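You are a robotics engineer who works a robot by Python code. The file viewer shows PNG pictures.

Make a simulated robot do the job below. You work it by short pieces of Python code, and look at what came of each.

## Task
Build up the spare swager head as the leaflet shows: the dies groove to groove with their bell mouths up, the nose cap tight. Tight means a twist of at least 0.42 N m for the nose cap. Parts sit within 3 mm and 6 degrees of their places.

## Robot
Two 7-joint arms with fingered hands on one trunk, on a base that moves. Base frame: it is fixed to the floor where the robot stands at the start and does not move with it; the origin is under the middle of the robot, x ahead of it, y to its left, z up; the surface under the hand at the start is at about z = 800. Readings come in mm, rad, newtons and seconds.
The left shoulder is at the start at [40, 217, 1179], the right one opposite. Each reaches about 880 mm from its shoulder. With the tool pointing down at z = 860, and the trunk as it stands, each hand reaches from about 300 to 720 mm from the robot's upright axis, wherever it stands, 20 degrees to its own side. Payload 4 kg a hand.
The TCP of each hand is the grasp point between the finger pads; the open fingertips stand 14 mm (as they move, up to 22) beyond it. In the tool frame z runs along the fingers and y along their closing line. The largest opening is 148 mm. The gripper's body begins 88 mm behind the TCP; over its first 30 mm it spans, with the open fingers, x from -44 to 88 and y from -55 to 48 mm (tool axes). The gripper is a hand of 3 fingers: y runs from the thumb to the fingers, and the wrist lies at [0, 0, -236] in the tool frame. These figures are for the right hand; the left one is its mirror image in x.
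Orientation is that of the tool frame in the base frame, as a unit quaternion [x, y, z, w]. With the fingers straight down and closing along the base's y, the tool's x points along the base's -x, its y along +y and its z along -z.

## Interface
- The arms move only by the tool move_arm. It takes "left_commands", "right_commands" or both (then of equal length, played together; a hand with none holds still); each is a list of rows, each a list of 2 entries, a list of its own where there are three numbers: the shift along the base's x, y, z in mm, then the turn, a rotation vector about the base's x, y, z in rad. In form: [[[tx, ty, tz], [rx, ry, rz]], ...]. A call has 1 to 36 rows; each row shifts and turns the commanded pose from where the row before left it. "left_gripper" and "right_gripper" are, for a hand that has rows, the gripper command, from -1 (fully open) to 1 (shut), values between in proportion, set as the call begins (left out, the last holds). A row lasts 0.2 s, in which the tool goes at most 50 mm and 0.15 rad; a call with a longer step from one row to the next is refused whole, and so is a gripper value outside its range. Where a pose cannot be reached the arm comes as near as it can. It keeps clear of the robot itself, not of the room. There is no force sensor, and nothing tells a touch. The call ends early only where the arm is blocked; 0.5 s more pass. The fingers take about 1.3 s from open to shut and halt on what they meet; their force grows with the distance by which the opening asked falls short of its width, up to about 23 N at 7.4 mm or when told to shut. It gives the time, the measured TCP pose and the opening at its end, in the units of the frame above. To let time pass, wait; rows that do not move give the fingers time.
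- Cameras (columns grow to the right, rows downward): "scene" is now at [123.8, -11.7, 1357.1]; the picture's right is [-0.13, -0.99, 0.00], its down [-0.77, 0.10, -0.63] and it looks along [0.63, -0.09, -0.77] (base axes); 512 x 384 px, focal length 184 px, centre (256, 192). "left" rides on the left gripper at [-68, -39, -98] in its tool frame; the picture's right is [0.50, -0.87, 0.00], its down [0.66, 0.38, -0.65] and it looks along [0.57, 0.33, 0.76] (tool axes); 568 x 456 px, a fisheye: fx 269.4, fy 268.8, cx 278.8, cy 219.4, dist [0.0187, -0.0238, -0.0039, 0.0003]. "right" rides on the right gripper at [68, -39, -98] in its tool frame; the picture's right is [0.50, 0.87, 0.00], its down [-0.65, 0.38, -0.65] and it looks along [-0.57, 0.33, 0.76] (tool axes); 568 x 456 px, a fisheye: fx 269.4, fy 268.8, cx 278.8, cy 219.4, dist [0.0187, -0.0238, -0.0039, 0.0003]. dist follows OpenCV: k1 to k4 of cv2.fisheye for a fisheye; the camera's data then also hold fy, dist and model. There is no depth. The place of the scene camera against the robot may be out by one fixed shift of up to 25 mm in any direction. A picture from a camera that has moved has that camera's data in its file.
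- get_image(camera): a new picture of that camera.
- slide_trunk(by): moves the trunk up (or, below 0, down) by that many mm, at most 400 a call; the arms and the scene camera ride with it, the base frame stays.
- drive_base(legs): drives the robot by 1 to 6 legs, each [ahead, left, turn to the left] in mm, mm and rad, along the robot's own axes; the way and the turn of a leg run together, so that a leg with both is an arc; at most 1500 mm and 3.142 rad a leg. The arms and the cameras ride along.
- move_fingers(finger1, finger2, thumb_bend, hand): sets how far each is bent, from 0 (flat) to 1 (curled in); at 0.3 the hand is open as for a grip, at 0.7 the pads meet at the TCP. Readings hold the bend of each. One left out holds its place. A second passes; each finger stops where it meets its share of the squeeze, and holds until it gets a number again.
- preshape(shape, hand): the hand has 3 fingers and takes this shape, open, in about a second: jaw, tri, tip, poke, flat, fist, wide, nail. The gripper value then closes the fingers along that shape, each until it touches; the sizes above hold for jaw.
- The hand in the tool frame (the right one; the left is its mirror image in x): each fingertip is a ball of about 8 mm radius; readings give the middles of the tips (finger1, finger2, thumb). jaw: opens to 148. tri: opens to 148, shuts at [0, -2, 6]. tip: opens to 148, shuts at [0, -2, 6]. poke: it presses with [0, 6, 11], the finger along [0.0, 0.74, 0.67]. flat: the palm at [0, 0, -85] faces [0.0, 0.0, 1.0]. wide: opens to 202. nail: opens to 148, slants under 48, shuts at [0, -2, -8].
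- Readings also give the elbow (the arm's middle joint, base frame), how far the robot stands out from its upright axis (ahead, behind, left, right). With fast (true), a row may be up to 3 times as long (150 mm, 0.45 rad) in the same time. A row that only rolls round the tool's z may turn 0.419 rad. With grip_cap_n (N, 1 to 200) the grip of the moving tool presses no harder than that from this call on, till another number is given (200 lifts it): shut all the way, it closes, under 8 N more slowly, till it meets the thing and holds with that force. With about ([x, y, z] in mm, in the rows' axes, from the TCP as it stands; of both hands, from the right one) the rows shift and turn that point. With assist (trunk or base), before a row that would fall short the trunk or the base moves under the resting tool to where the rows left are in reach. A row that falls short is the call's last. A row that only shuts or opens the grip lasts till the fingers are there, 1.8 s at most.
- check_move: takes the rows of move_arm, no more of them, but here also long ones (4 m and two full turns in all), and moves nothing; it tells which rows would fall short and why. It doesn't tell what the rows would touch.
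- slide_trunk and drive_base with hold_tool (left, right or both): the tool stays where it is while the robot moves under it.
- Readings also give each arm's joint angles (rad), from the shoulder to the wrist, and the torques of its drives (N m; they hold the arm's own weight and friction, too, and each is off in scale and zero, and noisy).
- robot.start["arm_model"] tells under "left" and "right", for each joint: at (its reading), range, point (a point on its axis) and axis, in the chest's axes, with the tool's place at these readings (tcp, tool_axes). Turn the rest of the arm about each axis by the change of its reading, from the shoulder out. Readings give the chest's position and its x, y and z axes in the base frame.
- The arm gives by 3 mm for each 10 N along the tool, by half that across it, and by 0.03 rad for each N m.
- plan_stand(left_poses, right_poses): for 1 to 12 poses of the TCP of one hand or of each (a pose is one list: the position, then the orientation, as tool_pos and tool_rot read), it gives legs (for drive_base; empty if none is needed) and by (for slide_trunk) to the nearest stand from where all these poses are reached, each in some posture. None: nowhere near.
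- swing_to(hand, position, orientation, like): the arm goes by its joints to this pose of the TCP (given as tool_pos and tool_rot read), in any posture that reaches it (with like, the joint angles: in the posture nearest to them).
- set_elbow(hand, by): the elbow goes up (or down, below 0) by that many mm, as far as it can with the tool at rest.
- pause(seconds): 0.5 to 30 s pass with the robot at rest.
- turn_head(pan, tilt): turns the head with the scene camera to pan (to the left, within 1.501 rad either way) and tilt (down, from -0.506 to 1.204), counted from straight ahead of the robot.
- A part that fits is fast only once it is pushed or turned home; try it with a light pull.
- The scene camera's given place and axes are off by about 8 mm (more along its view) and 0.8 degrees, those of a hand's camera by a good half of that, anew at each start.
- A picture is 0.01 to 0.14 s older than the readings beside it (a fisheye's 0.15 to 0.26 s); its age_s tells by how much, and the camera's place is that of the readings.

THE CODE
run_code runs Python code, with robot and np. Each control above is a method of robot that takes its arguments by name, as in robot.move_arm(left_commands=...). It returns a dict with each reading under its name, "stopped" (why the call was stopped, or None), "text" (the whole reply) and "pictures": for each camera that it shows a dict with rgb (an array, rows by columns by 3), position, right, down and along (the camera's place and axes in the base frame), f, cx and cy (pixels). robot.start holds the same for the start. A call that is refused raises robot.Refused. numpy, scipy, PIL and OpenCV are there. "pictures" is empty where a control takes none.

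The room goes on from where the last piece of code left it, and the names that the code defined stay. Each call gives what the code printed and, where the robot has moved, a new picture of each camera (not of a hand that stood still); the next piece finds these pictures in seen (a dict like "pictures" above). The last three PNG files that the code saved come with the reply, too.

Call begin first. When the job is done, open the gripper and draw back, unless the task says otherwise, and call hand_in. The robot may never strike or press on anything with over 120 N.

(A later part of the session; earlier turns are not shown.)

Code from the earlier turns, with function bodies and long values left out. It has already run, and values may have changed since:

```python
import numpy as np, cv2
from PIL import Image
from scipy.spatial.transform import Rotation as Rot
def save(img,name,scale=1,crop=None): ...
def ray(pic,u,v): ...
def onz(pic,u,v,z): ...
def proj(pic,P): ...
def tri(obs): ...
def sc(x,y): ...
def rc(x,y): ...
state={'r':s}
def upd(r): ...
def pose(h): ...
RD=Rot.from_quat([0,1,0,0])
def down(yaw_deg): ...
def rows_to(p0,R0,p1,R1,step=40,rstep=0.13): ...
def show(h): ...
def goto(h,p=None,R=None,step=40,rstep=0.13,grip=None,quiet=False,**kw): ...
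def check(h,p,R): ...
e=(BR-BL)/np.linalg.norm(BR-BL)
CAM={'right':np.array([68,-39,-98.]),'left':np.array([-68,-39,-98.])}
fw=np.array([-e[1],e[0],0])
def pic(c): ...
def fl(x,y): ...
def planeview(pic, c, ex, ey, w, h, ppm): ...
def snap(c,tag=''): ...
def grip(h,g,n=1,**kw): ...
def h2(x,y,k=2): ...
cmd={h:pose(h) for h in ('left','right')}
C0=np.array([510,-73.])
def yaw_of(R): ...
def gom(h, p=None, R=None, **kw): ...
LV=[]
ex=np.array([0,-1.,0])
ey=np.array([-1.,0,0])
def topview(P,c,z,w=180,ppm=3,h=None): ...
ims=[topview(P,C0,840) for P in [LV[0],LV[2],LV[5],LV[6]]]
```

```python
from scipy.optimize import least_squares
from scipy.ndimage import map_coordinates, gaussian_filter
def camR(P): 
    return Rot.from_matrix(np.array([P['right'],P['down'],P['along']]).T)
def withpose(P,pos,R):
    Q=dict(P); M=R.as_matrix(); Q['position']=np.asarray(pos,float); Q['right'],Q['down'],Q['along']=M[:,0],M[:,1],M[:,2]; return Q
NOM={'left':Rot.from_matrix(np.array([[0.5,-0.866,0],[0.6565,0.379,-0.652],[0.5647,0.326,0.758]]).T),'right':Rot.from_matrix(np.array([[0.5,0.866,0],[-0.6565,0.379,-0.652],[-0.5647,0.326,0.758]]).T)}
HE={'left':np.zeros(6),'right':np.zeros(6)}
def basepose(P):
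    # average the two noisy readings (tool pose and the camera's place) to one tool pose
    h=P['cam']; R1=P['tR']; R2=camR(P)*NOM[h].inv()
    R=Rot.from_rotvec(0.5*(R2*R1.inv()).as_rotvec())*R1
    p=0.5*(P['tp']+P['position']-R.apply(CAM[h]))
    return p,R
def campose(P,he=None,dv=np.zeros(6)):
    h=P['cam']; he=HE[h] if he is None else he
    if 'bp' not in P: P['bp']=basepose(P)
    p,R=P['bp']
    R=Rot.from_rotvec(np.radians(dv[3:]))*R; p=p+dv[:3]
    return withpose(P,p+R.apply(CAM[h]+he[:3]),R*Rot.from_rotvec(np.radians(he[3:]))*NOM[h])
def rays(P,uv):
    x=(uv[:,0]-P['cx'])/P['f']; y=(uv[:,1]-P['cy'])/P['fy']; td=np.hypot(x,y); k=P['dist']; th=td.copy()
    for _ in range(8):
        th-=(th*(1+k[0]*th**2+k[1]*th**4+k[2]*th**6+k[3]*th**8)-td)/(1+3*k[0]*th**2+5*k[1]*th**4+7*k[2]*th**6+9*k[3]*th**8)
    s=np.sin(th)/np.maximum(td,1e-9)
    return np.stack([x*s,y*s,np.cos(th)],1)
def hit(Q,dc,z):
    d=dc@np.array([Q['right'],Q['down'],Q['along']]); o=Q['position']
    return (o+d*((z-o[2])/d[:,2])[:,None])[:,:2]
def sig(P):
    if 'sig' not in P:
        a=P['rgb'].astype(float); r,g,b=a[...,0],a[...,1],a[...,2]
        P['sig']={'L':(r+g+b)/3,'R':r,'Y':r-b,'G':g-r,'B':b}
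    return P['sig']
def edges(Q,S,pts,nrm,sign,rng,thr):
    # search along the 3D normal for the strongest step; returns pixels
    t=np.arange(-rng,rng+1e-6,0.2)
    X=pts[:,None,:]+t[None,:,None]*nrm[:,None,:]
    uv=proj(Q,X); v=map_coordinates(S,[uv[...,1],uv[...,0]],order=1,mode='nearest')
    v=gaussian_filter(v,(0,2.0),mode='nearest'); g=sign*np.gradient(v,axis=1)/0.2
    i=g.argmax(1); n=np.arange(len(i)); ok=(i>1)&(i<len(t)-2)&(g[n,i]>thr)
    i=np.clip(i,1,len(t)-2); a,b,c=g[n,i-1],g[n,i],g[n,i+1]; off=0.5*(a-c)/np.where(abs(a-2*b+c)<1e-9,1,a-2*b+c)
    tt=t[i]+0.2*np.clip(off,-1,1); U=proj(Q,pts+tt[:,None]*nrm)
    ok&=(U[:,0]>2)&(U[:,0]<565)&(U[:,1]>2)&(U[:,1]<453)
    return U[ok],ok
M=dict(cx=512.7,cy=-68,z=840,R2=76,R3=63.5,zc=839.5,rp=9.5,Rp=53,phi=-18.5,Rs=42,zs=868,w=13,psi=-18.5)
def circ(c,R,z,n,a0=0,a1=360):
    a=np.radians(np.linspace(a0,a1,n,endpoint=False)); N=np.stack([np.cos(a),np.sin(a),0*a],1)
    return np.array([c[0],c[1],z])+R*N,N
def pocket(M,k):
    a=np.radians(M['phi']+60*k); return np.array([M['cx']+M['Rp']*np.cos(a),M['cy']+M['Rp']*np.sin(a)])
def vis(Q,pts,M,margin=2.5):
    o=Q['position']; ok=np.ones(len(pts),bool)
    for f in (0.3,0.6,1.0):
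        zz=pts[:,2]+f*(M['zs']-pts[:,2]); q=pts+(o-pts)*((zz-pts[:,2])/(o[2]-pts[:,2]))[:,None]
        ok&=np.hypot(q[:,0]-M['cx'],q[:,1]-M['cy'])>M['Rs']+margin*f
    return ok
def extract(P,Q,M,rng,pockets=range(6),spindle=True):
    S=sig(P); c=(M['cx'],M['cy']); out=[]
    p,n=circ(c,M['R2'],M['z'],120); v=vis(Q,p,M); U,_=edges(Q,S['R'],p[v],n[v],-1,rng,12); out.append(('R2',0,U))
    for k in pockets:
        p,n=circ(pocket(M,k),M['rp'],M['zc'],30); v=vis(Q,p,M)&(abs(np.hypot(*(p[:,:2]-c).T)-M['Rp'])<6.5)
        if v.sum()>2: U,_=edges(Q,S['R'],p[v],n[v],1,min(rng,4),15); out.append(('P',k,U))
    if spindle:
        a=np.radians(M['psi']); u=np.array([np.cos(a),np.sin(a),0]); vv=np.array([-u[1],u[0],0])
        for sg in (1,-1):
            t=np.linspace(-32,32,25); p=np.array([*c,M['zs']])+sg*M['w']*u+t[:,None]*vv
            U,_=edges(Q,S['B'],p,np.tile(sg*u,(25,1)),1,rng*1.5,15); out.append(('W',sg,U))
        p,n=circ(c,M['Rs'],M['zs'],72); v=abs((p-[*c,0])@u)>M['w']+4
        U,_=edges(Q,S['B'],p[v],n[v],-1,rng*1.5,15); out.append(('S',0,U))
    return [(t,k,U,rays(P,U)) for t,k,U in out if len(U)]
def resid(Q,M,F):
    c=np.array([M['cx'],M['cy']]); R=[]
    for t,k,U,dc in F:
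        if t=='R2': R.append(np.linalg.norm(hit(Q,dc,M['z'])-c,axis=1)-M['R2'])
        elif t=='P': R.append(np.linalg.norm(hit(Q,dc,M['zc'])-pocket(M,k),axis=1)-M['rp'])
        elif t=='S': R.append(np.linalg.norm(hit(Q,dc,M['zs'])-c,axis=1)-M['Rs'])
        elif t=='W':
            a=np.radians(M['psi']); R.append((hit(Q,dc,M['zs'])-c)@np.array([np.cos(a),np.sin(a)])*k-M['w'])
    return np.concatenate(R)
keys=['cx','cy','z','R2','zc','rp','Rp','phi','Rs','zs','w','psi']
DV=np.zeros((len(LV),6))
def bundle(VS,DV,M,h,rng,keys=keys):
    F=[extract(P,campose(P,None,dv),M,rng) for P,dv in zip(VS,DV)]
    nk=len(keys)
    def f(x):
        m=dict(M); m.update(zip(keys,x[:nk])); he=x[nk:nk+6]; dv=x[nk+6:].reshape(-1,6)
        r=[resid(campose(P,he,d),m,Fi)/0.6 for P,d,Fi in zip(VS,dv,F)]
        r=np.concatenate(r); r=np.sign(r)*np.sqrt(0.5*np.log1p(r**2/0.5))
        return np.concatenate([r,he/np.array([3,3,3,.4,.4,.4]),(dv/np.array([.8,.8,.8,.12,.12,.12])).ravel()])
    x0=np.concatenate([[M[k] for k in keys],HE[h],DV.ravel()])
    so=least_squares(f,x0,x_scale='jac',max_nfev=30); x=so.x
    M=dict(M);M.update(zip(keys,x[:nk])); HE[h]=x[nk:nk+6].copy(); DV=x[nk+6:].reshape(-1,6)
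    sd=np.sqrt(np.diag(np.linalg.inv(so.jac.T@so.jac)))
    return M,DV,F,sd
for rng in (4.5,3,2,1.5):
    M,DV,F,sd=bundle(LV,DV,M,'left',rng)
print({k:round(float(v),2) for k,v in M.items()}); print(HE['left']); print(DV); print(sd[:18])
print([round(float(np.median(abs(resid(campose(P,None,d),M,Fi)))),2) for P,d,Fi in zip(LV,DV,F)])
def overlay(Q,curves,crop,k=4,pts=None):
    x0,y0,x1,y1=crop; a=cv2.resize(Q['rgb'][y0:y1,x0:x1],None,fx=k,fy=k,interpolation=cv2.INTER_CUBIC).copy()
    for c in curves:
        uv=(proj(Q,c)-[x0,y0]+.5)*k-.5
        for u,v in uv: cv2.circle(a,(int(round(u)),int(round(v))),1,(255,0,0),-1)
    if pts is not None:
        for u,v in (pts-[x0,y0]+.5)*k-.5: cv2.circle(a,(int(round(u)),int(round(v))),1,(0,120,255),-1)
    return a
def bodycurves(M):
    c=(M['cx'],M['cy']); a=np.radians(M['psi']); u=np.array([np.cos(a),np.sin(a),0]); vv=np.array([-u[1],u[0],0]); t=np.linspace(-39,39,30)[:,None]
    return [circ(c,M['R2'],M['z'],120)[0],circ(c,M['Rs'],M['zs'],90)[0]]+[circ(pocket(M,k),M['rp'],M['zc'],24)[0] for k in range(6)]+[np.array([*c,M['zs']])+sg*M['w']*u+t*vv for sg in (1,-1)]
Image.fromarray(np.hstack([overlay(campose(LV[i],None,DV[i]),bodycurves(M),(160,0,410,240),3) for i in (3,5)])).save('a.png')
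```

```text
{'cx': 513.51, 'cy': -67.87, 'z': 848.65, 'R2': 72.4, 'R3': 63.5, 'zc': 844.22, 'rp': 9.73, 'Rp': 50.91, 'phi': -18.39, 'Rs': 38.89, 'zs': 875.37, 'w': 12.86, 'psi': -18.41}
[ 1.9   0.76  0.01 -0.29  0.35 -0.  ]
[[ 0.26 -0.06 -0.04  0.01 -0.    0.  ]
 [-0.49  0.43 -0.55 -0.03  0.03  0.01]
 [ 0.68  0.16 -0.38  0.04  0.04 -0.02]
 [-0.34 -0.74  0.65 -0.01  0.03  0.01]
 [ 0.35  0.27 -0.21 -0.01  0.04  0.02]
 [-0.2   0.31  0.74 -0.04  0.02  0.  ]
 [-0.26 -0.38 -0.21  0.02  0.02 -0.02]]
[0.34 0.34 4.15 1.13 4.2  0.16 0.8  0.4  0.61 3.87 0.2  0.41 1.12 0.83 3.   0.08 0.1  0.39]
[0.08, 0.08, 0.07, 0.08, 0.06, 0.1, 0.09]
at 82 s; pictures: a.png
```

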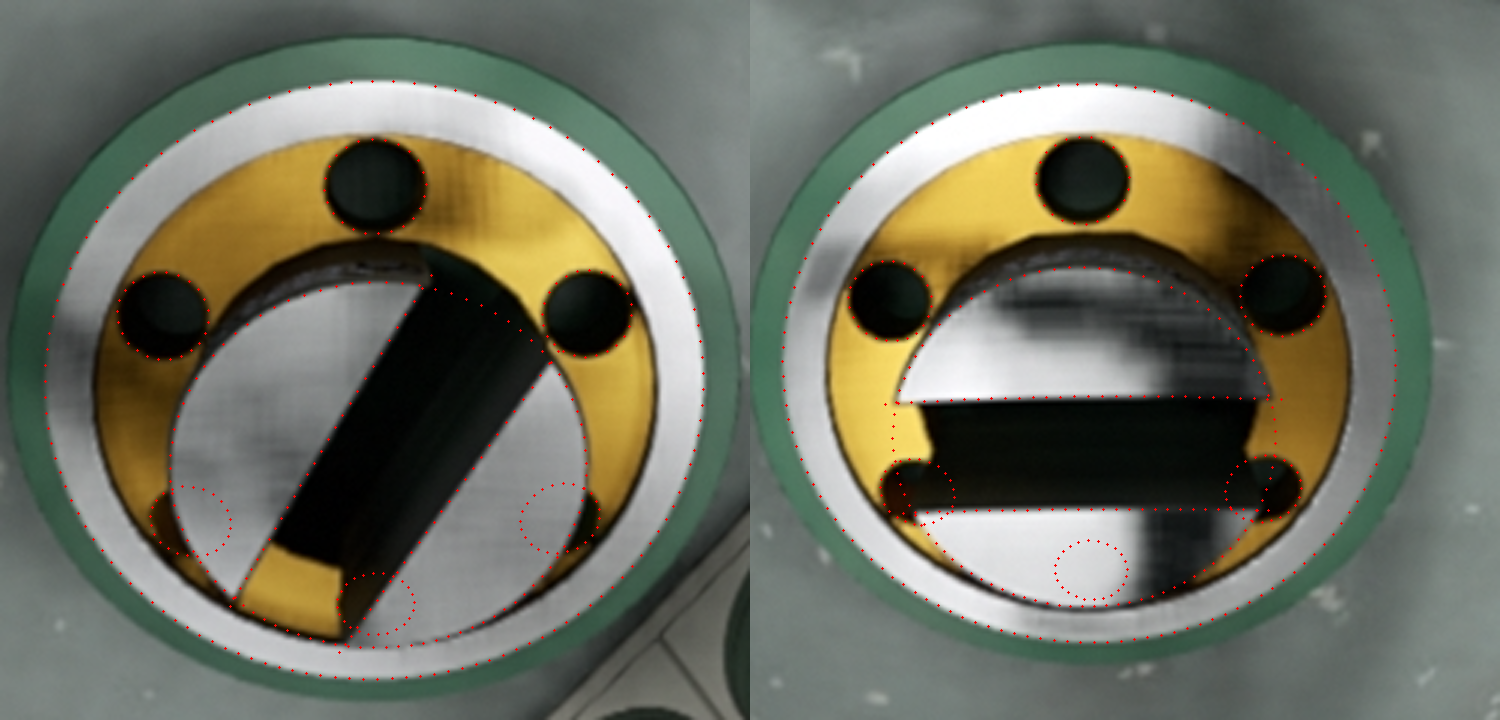

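```python
lf=-e; Cb=np.array([M['cx'],M['cy'],0])
def tp(a,l,z): return Cb+a*fw+l*lf+[0,0,z]
def tilt(ax,deg,y): return Rot.from_rotvec(np.radians(deg)*ax)*down(y)
plan=[(tp(0,90,935),down(-20)),(tp(-90,0,925),down(11)),(tp(-20,90,925),down(100)),(tp(-20,-30,990),down(100)),
      (tp(0,30,950),tilt(fw,-25,100)),(tp(-40,20,950),tilt(lf,-22,100)),(tp(-40,0,950),tilt(lf,-22,180)),(tp(50,40,930),down(180))]
for p,R in plan:
    r=robot.check_move(left_commands=rows_to(*pose('left'),p,R,100,0.3))
    if 'every row' not in r['text']: print('skip',r['text'][:200]); continue
    gom('left',p,R)
    P=snap('left','cal'); LV.append(P)
DV=np.vstack([DV,np.zeros((len(LV)-len(DV),6))])
Image.fromarray(np.vstack([np.hstack([P['rgb'] for P in LV[-6:-3]]),np.hstack([P['rgb'] for P in LV[-3:]])])).save('a.png')
for rng in (5,4,3,2,1.5):
    M,DV,F,sd=bundle(LV,DV,M,'left',rng)
print({k:round(float(v),2) for k,v in M.items()}); print(HE['left']); print(DV); print(sd[:18])
print([round(float(np.median(abs(resid(campose(P,None,d),M,Fi)))),2) for P,d,Fi in zip(LV,DV,F)])
```

```text
left t 83.3 pos [542.1  17.1 935. ] cmd-err [-0.12 -0.32  0.  ] rot-err deg [-0.13 -0.09  0.19] w 146.7 stopped None
left t 85.4 pos [427.1 -39.8 927.3] cmd-err [-1.11 -0.64  2.3 ] rot-err deg [-0.01  0.11 -0.22] w 146.7 stopped None
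left t 88.8 pos [523.5  26.5 922.4] cmd-err [ 0.23  2.69 -2.6 ] rot-err deg [ 0.25 -0.06 -0.18] w 146.7 stopped None
left t 90.7 pos [486.6 -92.  989.9] cmd-err [ 1.62 -2.08 -0.1 ] rot-err deg [0.13 0.34 0.39] w 146.7 stopped None
left t 93.3 pos [521.  -36.3 949. ] cmd-err [-2.08  3.14 -1.  ] rot-err deg [-0.04 -0.17 -0.16] w 146.7 stopped None
left t 96.2 pos [481.9 -37.7 951.4] cmd-err [-0.08 -1.55  1.4 ] rot-err deg [-0.11 -0.24 -0.17] w 146.7 stopped None
left t 99.4 pos [474.9 -55.5 949.3] cmd-err [-0.7  -0.39 -0.7 ] rot-err deg [0.04 0.12 0.35] w 146.7 stopped None
left t 101.8 pos [575.8 -45.1 932.2] cmd-err [2.14 0.82 2.2 ] rot-err deg [-0.11  0.34  0.11] w 146.7 stopped None
{'cx': 513.29, 'cy': -67.67, 'z': 835.68, 'R2': 74.97, 'R3': 63.5, 'zc': 831.19, 'rp': 10.03, 'Rp': 52.71, 'phi': -18.05, 'Rs': 40.28, 'zs': 863.38, 'w': 13.3, 'psi': -18.08}
[-0.49  0.05  6.48 -0.26  0.34 -0.36]
[[ 0.08  0.03 -0.17  0.02  0.01 -0.01]
 [-0.86  0.59  0.39 -0.03  0.04  0.  ]
 [ 0.22  0.28 -0.71  0.03  0.05 -0.03]
 [-0.65 -0.52 -0.17 -0.    0.04  0.01]
 [ 0.17  0.36  0.65 -0.01  0.04  0.01]
 [-0.28  0.2   0.44 -0.04  0.01 -0.01]
 [-0.57 -0.59 -0.44  0.01  0.02 -0.03]
 [-0.12  0.03 -0.6  -0.02  0.02 -0.05]
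 [ 0.6   0.3  -0.67 -0.01 -0.    0.01]
 [ 0.23 -0.76 -0.45  0.07  0.03  0.06]
 [ 0.55  0.58  0.12 -0.02 -0.02 -0.01]
 [-0.11 -0.1   1.09 -0.03  0.03  0.02]
 [ 0.19 -0.03 -0.15 -0.03 -0.03  0.03]
 [ 0.45 -0.38  0.63  0.   -0.01  0.03]
 [ 0.1   0.01  0.04 -0.02 -0.04 -0.01]]
[0.24 0.25 1.21 0.33 1.22 0.05 0.24 0.18 0.18 1.2  0.06 0.19 0.39 0.36 1.35 0.05 0.05 0.17]
[0.09, 0.09, 0.09, 0.09, 0.07, 0.11, 0.1, 0.08, 0.09, 0.11, 0.09, 0.1, 0.09, 0.12, 0.1]
at 102 s; pictures: scene, left, a.png
```

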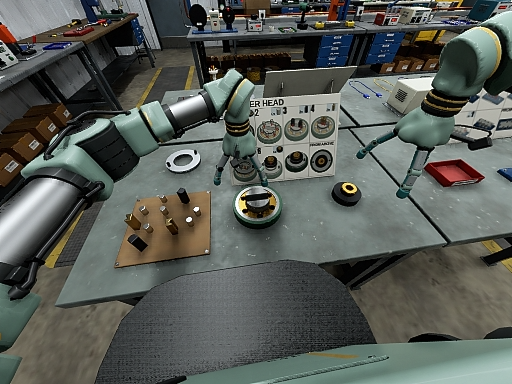

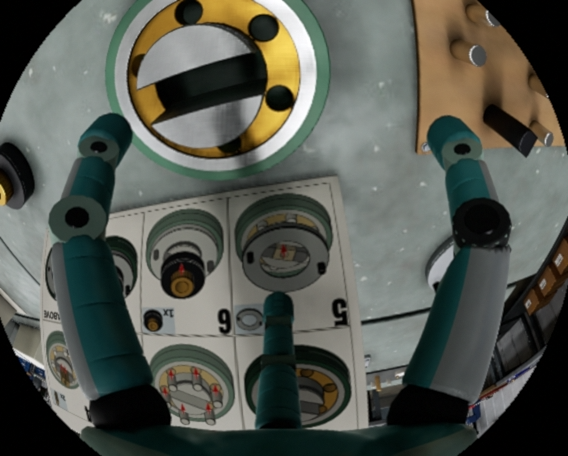

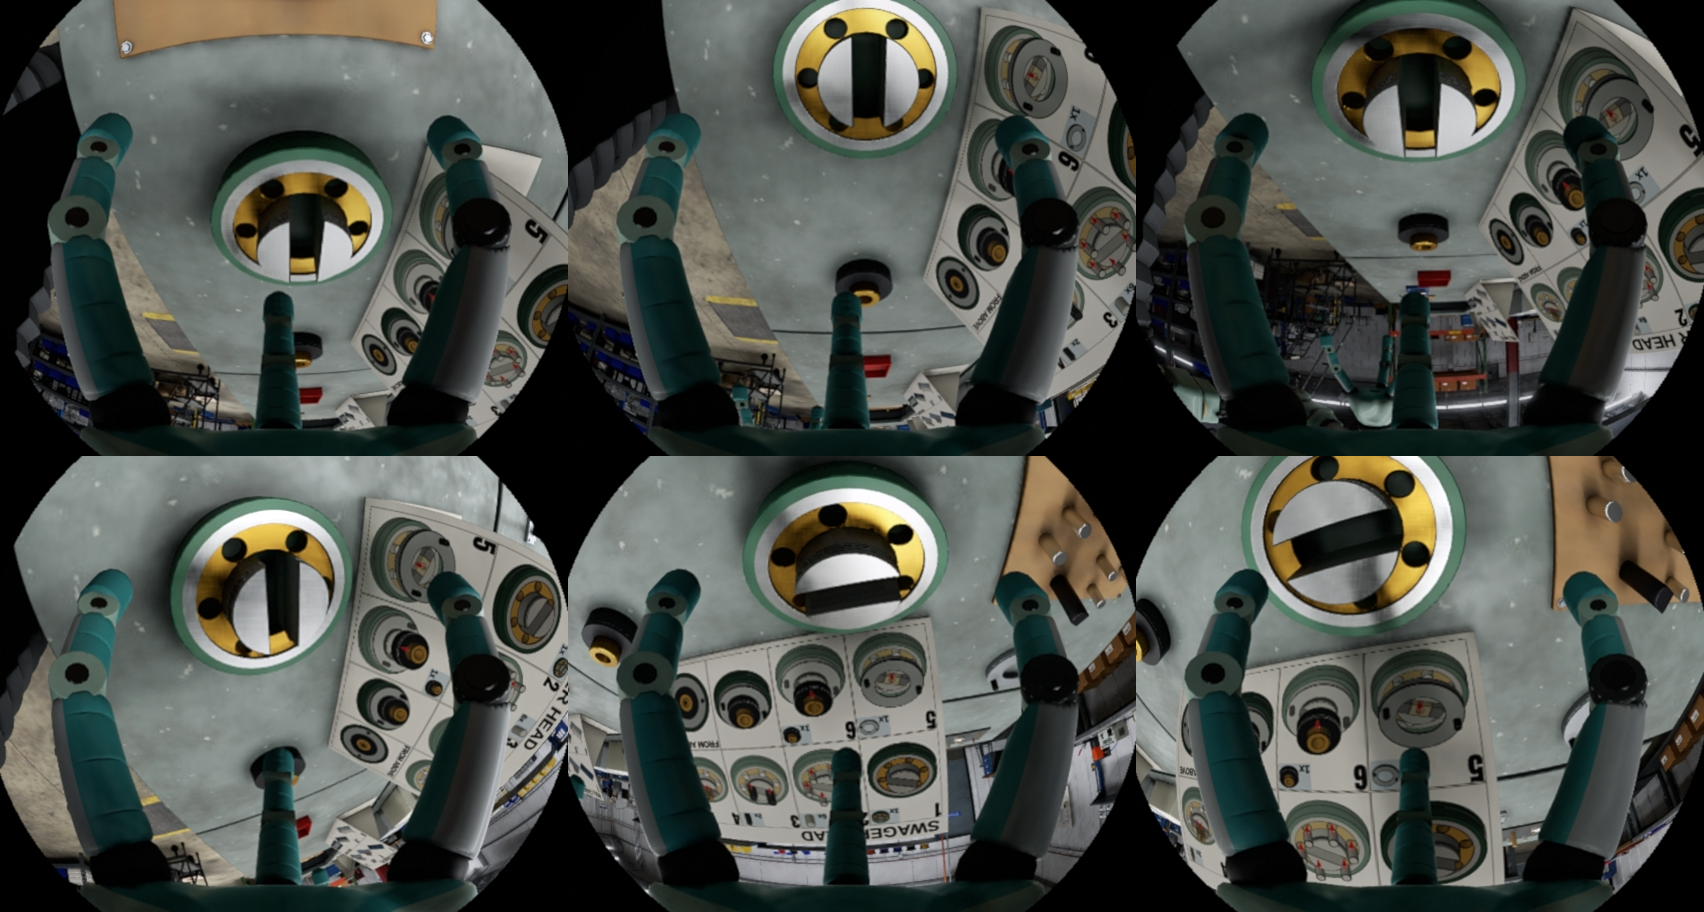

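```python
BV=[]
Bc=np.array([610,220.])
gom('left',[560,60,980],down(180))
for xy,y,z in [((590,200),190,940),((630,230),130,940),((600,250),70,940),((620,220),10,940),((620,200),-50,940)]:
    gom('left',[*xy,z],down(y))
    BV.append(snap('left','board'))
ims=[topview(campose(P),Bc,803,260,2.2) for P in BV]
a=cv2.resize(overlay(campose(BV[-1]),[pose('left')[0]+pose('left')[1].apply(np.array(t)+8*circ((0,0),1,0,40)[1]@Rot.from_rotvec([0,0,0]).as_matrix()) for t in state['r']['left_fingertips']],(0,0,568,456),2),None,fx=1,fy=1)
Image.fromarray(np.vstack([np.hstack(ims[:3]),np.hstack(ims[3:]+[ims[0]*0])])).save('a.png')
Image.fromarray(a).save('b.png')
```

```text
left t 104.2 pos [557.6  59.6 981.1] cmd-err [-2.4 -0.4  1.1] rot-err deg [-0.11 -0.11 -0.34] w 146.7 stopped None
left t 105.6 pos [587.1 200.3 937. ] cmd-err [-2.9  0.3 -3. ] rot-err deg [ 0.24 -0.09  0.1 ] w 146.7 stopped None
left t 109.2 pos [633.3 229.2 940.1] cmd-err [ 3.3 -0.8  0.1] rot-err deg [-0.  -0.   0.2] w 146.7 stopped None
left t 112.1 pos [602.2 250.6 938.7] cmd-err [ 2.2  0.6 -1.3] rot-err deg [ 0.38  0.26 -0.2 ] w 146.7 stopped None
left t 115.0 pos [619.7 219.7 941.3] cmd-err [-0.3 -0.3  1.3] rot-err deg [0.07 0.47 0.21] w 146.7 stopped None
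left t 117.9 pos [620.2 201.8 938.8] cmd-err [ 0.2  1.8 -1.2] rot-err deg [ 0.1   0.21 -0.05] w 146.7 stopped None
at 118 s; pictures: scene, left, a.png, b.png
```

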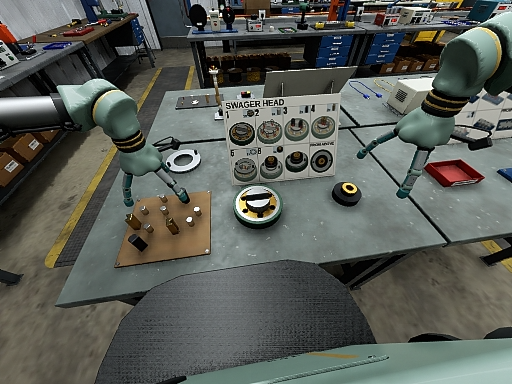

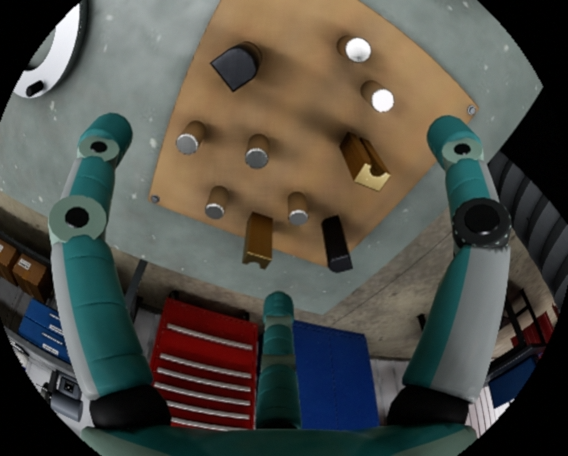

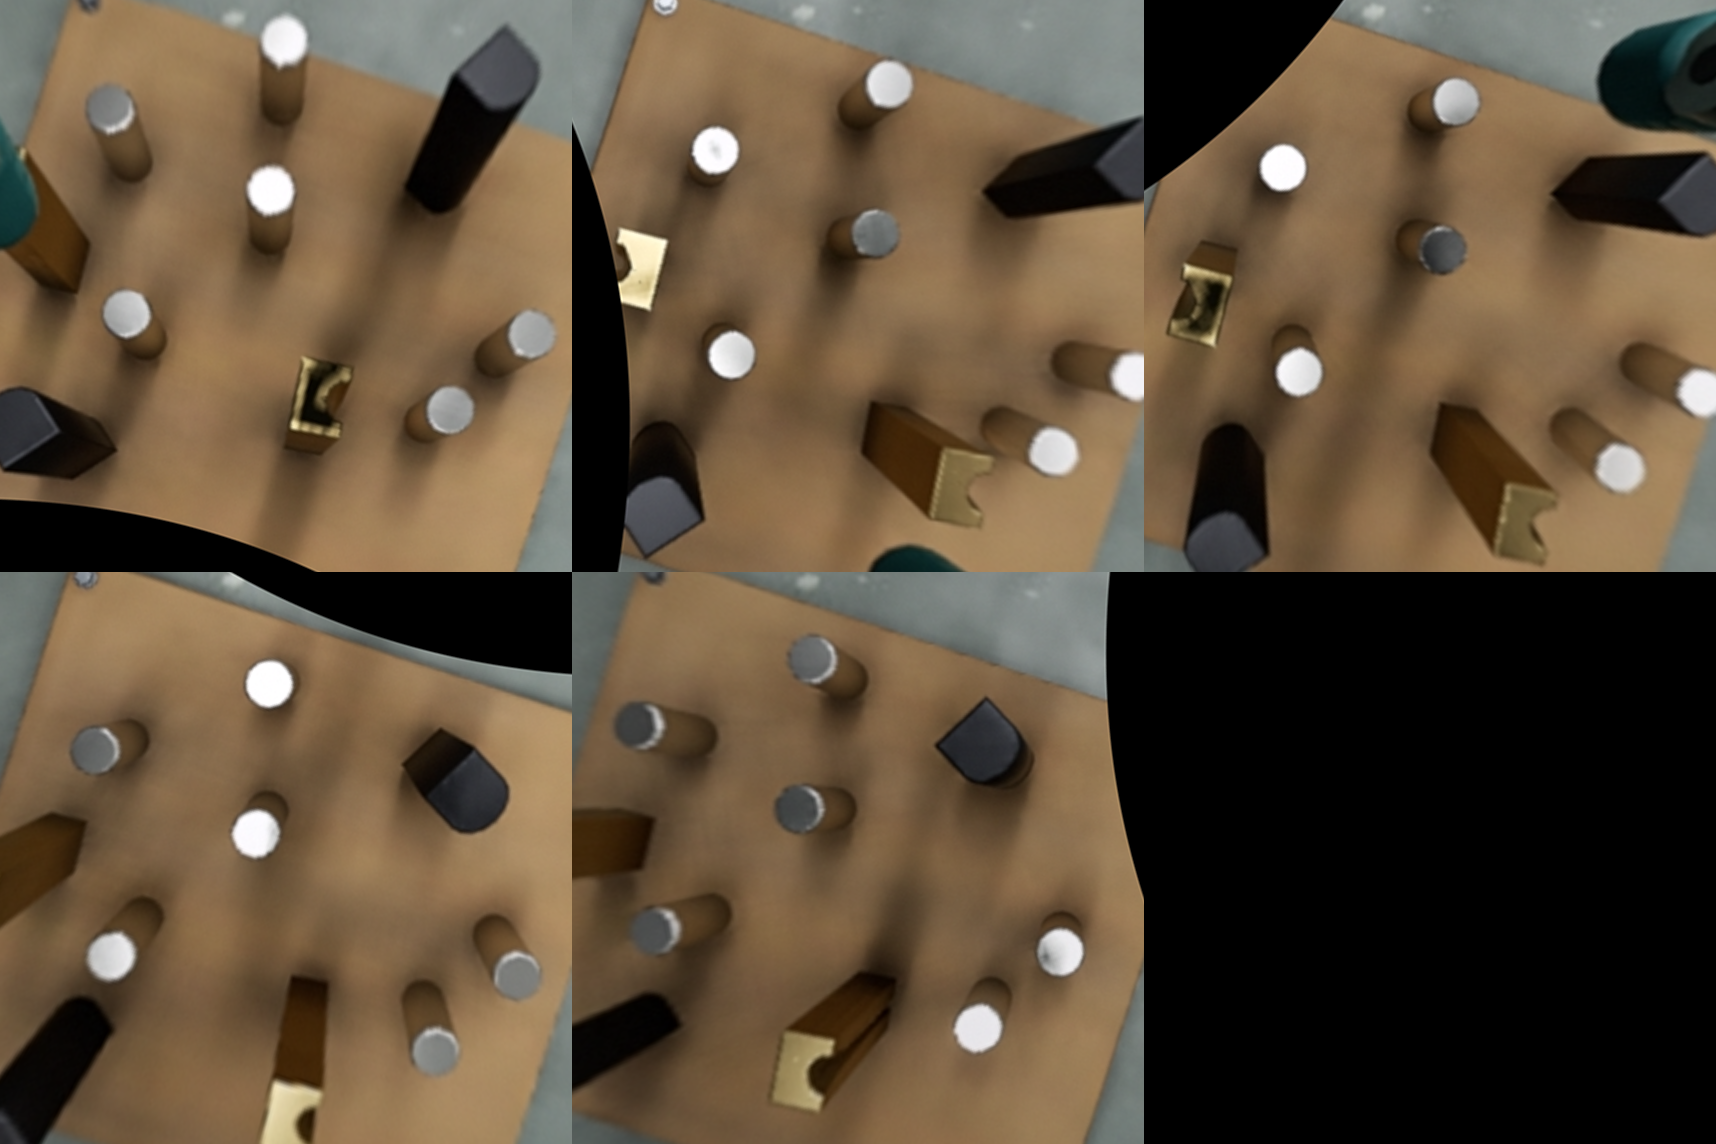

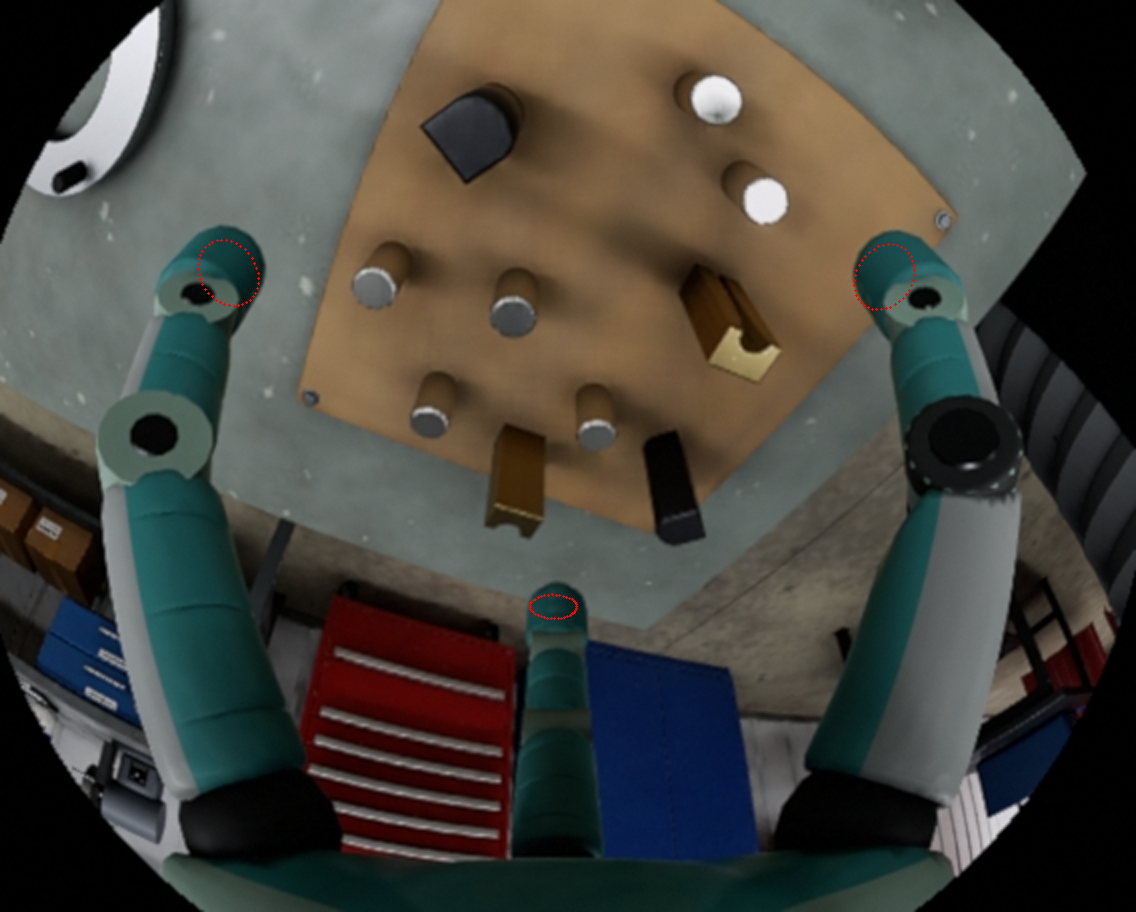

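```python
BQ=[campose(P) for P in BV]
def mos(x,y):
    i=int(x//572)+3*int(y//572); u=x%572; v=y%572
    X=np.array([*Bc,803])+(u-286)/2.2*ex+(v-286)/2.2*ey
    return (BQ[i],*proj(BQ[i],X))
obs={'ra':[(284,39),(890,83),(1456,102),(269,683),(812,659)],
'rb':[(110,108),(715,150),(1283,167),(95,750),(639,725)],
'rc':[(270,189),(876,233),(1443,250),(256,833),(799,808)],
'rd':[(127,314),(731,355),(1298,372),(111,956),(656,930)],
're':[(531,334),(1700,393),(517,975),(1060,951)],
'rf':[(450,410),(1053,451),(1619,469),(435,1051),(978,1027)],
'hB1':[(506,24),(1703,153),(473,751),(986,698)],
'hB2':[(455,73),(1096,165),(1660,201),(424,797),(936,745)],
'hB2base':[(405,189),(984,191),(1552,193),(402,766)],
'hA1':[(703,517),(1268,553),(58,431)],
'hA2':[(647,556)],
'dB_back_far':[(302,357),(945,448),(1506,484),(783,1033)],
'dB_back_near':[(291,428),(932,518),(1495,554),(771,1104)],
'dB_gr_far':[(353,365),(994,457),(1557,493),(834,1041)],
'dB_gr_near':[(340,437),(980,528),(1545,564),(821,1112)],
'dA_back_far':[(667,238),(1234,274)],
'dA_back_near':[(650,310),(1216,348)],
'dA_gr_far':[(619,228),(1185,264)],
'screw':[(665,5),(86,579)]}
T={}
for n,o in obs.items():
    if len(o)>1:
        p,res=tri([mos(*q) for q in o]); T[n]=p; print(n,p,res)
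print('hA2',onz(*mos(647,556),T['hB1'][2]),onz(*mos(703,517),T['hB1'][2]))
```

```text
ra [689.47 222.21 838.48] [0.37, 0.83, 0.97, 0.87, 0.55]
rb [664.05 289.07 837.8 ] [0.66, 0.7, 0.32, 0.7, 0.77]
rc [632.19 227.39 838.28] [0.31, 0.84, 0.47, 0.44, 0.71]
rd [584.94 282.96 837.51] [0.86, 0.73, 0.43, 0.63, 0.93]
re [576.85 127.04 836.6 ] [0.54, 0.81, 0.44, 0.75]
rf [547.66 158.63 837.27] [0.7, 0.6, 0.9, 0.32, 0.81]
hB1 [668.56 151.05 865.23] [1.11, 1.1, 0.22, 0.71]
hB2 [652.72 167.11 866.23] [0.56, 0.97, 0.48, 0.71, 0.98]
hB2base [652.27 166.94 807.32] [0.77, 1.24, 0.26, 0.9]
hA1 [535.8  295.96 865.38] [0.86, 0.35, 1.06]
dB_back_far [559.44 217.12 866.75] [0.31, 0.95, 0.95, 0.24]
dB_back_near [536.37 220.9  866.63] [0.48, 0.62, 0.76, 0.42]
dB_gr_far [556.63 200.62 866.67] [0.3, 0.57, 0.71, 0.2]
dB_gr_near [533.3  204.84 866.55] [0.33, 0.34, 0.41, 0.29]
dA_back_far [628.22 307.08 865.54] [0.04, 0.04]
dA_back_near [604.7  312.73 867.99] [0.16, 0.16]
dA_gr_far [631.53 323.05 865.71] [0.19, 0.19]
screw [735.48 307.96 808.15] [0.46, 0.46]
hA2 [523.17 313.65 865.23] [536.05 295.15 865.23]
at 118 s; pictures: none, as the robot has not moved
```

```python
def fing(h,a,b,c):
    r=upd(robot.move_fingers(finger1=a,finger2=b,thumb_bend=c,hand=h)); return r
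def tips(h):
    t=np.array(state['r'][h+'_fingertips']); return t
for b in [0.5,0.55,0.58,0.61,0.63,0.65,0.67,0.69,0.72,0.65,0.6]:
    r=fing('left',b,b,b); r=upd(robot.pause(seconds=0.5)); t=tips('left')
    print(b,r['left_bend'],r['left_gripper_width'],np.hypot(t[:,0],t[:,1]),t[:,2],np.degrees(np.arctan2(t[:,1],t[:,0])))
```

```text
0.5 [0.5, 0.5, 0.5] 63.8 [45.38 44.49 44.7 ] [5.9 6.5 6.1] [149.25  30.83 -90.51]
0.55 [0.55, 0.55, 0.55] 47.4 [36.52 35.45 36.  ] [6.1 5.6 5.9] [151.19  31.27 -90.32]
0.58 [0.57, 0.57, 0.57] 40.3 [32.43 32.6  31.41] [6.3 5.3 5.6] [149.01  29.4  -91.09]
0.61 [0.61, 0.61, 0.61] 28.4 [26.48 23.55 24.81] [6.5 5.7 5.8] [149.85  32.34 -91.16]
0.63 [0.63, 0.63, 0.63] 21.4 [20.15 20.26 21.2 ] [6.7 5.9 5.7] [148.6   31.89 -91.08]
0.65 [0.65, 0.65, 0.65] 15.1 [17.05 17.34 16.8 ] [6.2 5.7 6.3] [148.92  30.11 -90.34]
0.67 [0.67, 0.67, 0.67] 8.8 [14.64 14.41 14.2 ] [5.5 5.5 6.4] [150.98  28.17 -90.  ]
0.69 [0.69, 0.69, 0.69] 1.7 [10.    9.69  9.8 ] [5.3 7.  6.6] [149.33  31.07 -88.25]
0.72 [0.7, 0.7, 0.69] 0.0 [7.78 7.94 6.91] [4.5 4.3 4.8] [152.45  31.09 -92.49]
0.65 [0.65, 0.65, 0.65] 14.7 [16.87 17.22 17.2 ] [5.9 6.5 6.4] [151.31  28.05 -91.  ]
0.6 [0.6, 0.6, 0.61] 30.6 [27.   26.02 25.8 ] [5.9 6.  5.8] [150.49  29.72 -90.67]
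at 134 s; pictures: scene, left
```

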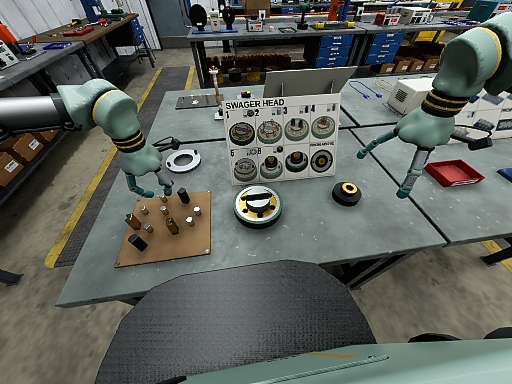

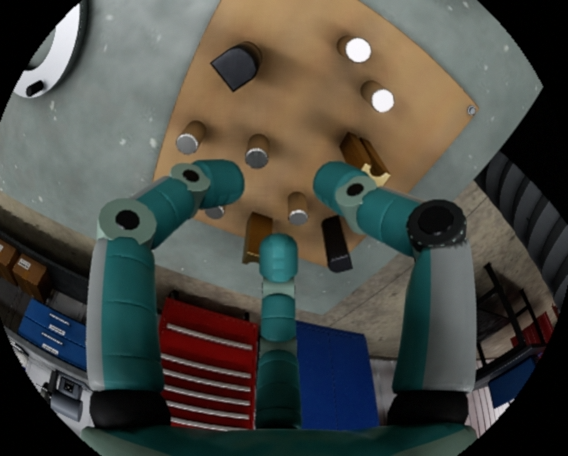

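```python
def bend(rho): return 0.3+(82-rho)/185
def sat(P):
    S=sig(P)
    if 'sat' not in S: S['sat']=255*S['Y']/(S['R']+25)
    return S['sat']
def topedges(P,Q,c,z,r,rng,thr=8):
    p,n=circ(c,r,z,40); U,_=edges(Q,sig(P)['Y'],p,n,1,rng,thr); return U
RN=['ra','rb','rc','rd','re','rf']
RO={n:T[n][:2].copy() for n in RN}; zr=837.7; rr=9.1; BD=np.zeros((len(BV),6))
for rng in (2.5,1.5):
    FF=[]
    for i,P in enumerate(BV):
        Q=campose(P,None,BD[i])
        for j,n in enumerate(RN):
            U=topedges(P,Q,RO[n],zr,rr,rng)
            if len(U)>20: FF.append((i,j,rays(P,U)))
    def f(x):
        c=x[:12].reshape(6,2); z=x[12]; r=x[13]; dv=x[14:].reshape(-1,6)
        Qs=[campose(P,None,d) for P,d in zip(BV,dv)]
        res=np.concatenate([np.linalg.norm(hit(Qs[i],dc,z)-c[j],axis=1)-r for i,j,dc in FF])/0.6
        res=np.sign(res)*np.sqrt(0.5*np.log1p(res**2/0.5))
        return np.concatenate([res,(dv/np.array([.7,.7,.7,.1,.1,.1])).ravel()])
    so=least_squares(f,np.concatenate([np.array([RO[n] for n in RN]).ravel(),[zr,rr],BD.ravel()]),x_scale='jac'); x=so.x
    RO={n:x[2*j:2*j+2] for j,n in enumerate(RN)}; zr,rr=x[12:14]; BD=x[14:].reshape(-1,6)
print(RO,zr,rr,len(FF),np.median(abs(so.fun))*0.6); print(BD)
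BQ=[campose(P,None,d) for P,d in zip(BV,BD)]
Image.fromarray(overlay(BQ[4],[circ(RO[n],rr,z,30)[0] for n in RN for z in (zr,806.5)],(150,20,420,290),4)).save('a.png')
# tops of the blocks, rectified
cs={'hB':(654,151),'hA':(539,312),'dB':(546,211),'dA':(618,318)}
Image.fromarray(np.vstack([np.hstack([topview(Q,c,866.3,50,6) for Q in BQ]) for c in cs.values()])).save('b.png')
```

```text
{'ra': array([689.44, 222.25]), 'rb': array([664.  , 289.04]), 'rc': array([632.07, 227.32]), 'rd': array([585.04, 282.78]), 're': array([577.11, 127.18]), 'rf': array([547.96, 158.6 ])} 837.666885432586 9.411648929990386 29 0.1140933946718381
[[ 0.56  0.07  0.06  0.02 -0.05 -0.03]
 [ 0.33  0.55  0.27 -0.03 -0.01  0.04]
 [ 0.35 -0.16  0.84 -0.07  0.    0.03]
 [-0.65 -0.17 -0.7  -0.06  0.04 -0.08]
 [-0.59 -0.28 -0.47  0.01  0.02  0.04]]
at 134 s; pictures: a.png, b.png
```

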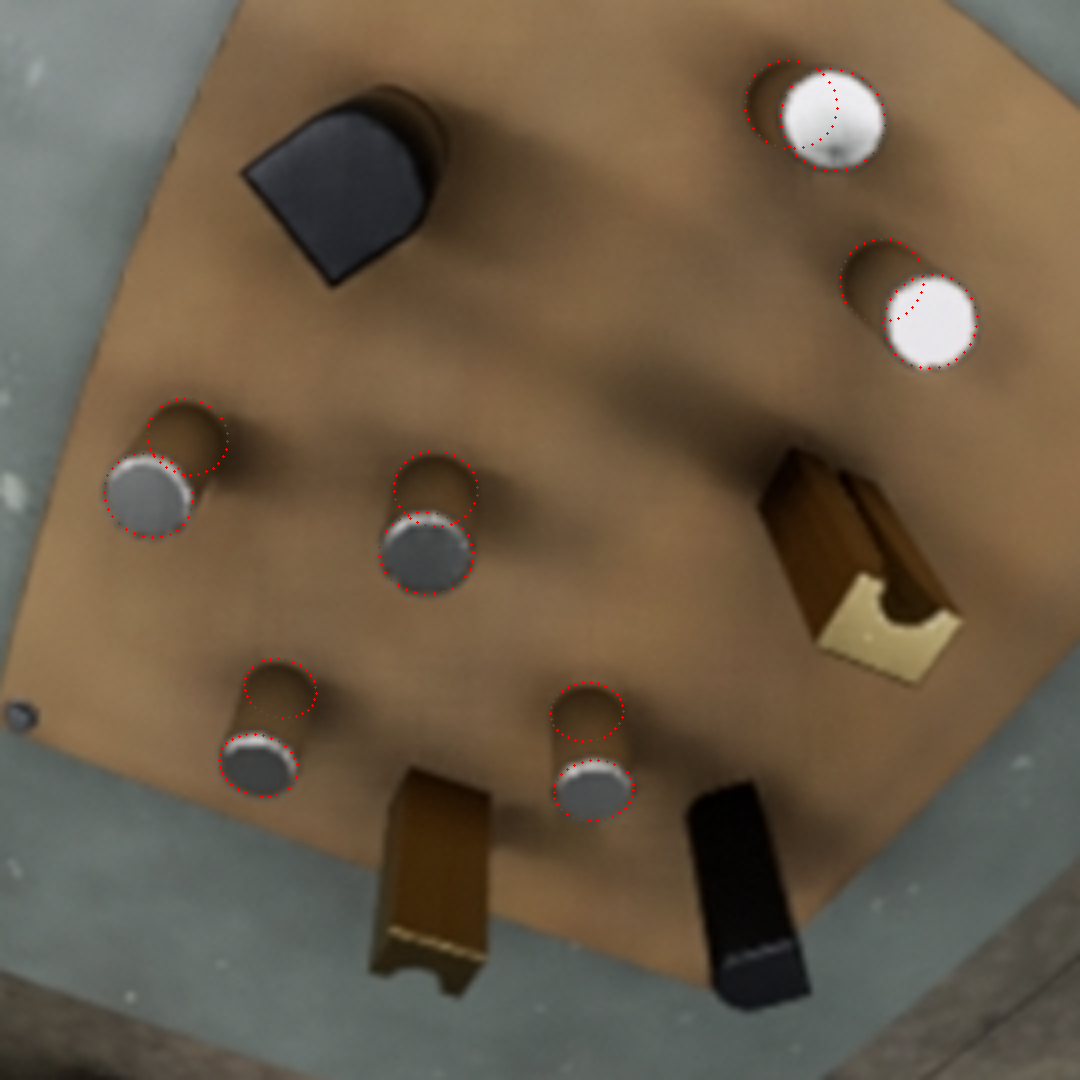

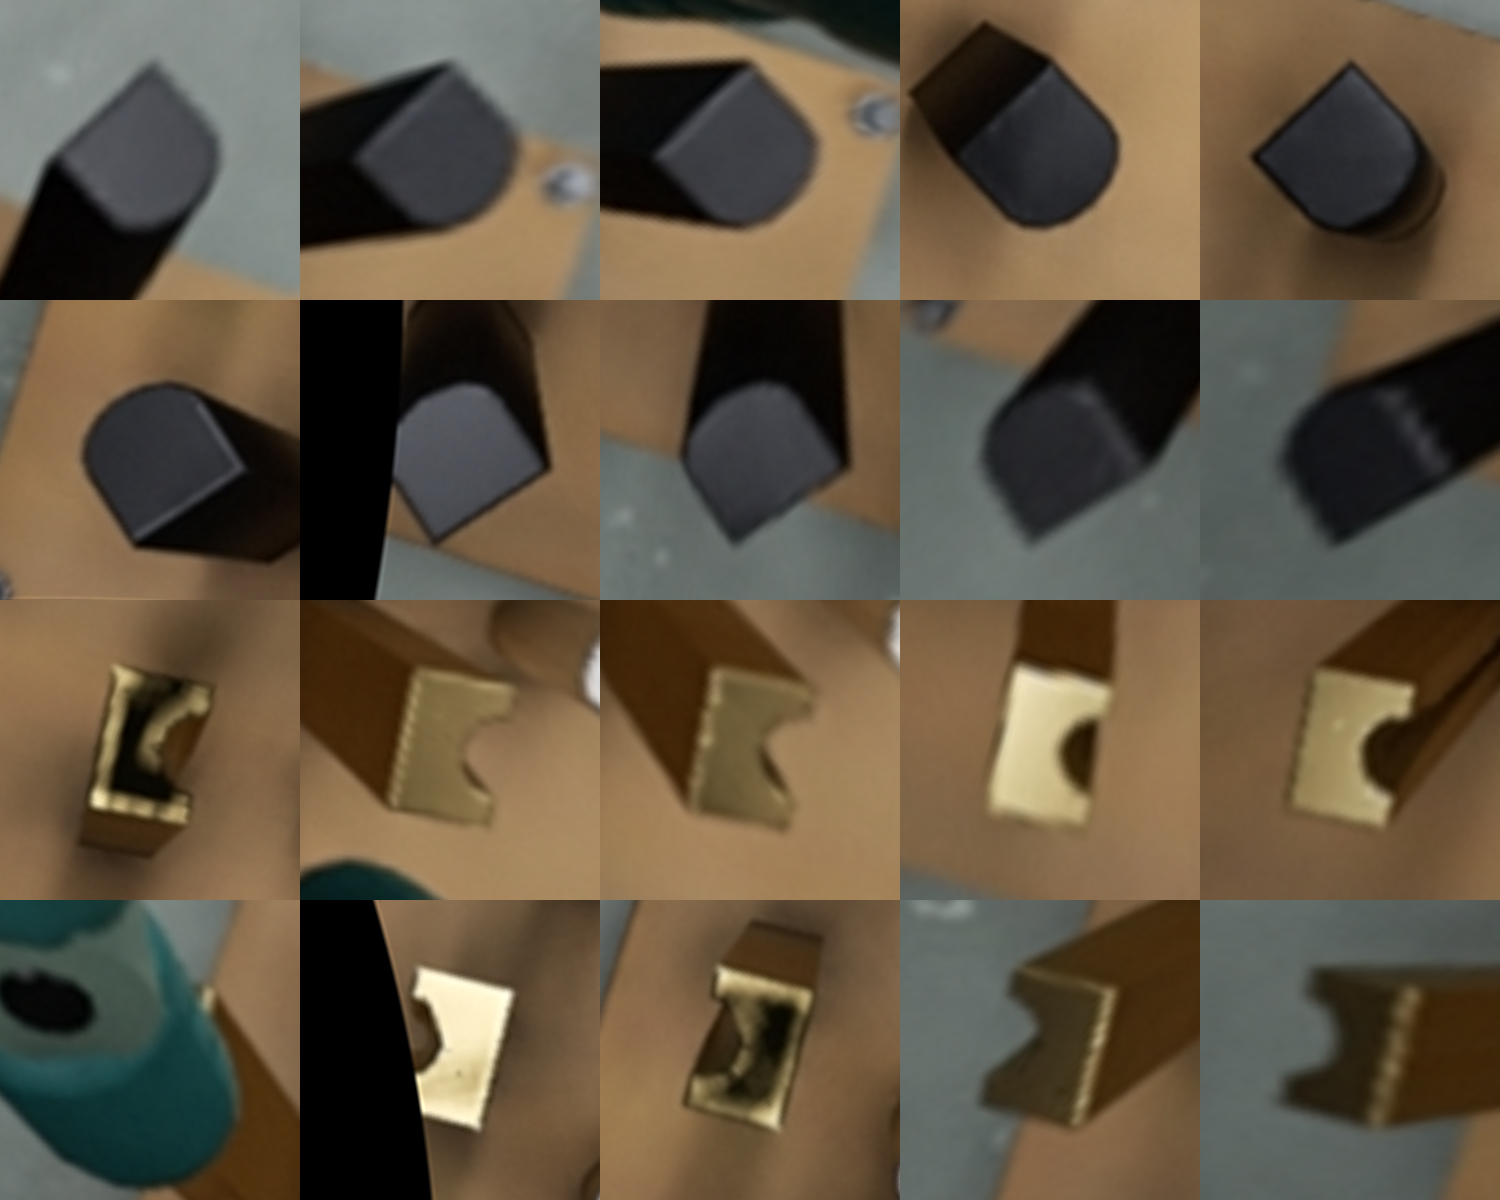

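```python
PL=snap('left'); 
def toolcam(P):
    h=P['cam']; he=HE[h]; return withpose(P,CAM[h]+he[:3],Rot.from_rotvec(np.radians(he[3:]))*NOM[h])
Qt=toolcam(PL)
for name,az,uvs in [('f',150,[(355,190),(436,220),(445,400)]),('thumb',270,[(190,176),(127,219),(130,400)])]:
    a=np.radians(az); u=np.array([np.cos(a),np.sin(a),0]); n=np.array([-u[1],u[0],0]); n=n*np.sign(n@Qt['position'])
    for uv in uvs:
        o,d=ray(Qt,*uv); t=(9-o@n)/(d@n); q=o+t*d; print(name,uv,round(q@u,1),round(q[2],1))
print(proj(Qt,tips('left')))
save(PL['rgb'],'a.png',4,(130,120,440,330))
```

```text
f (355, 190) -51.9 49.0
f (436, 220) -183.8 95.4
f (445, 400) -75.3 -81.7
thumb (190, 176) -76.3 85.5
thumb (127, 219) -161.4 81.6
thumb (130, 400) -59.5 -80.4
[[226.22 184.89]
 [278.96 247.26]
 [329.74 186.6 ]]
at 135 s; pictures: scene, a.png
```

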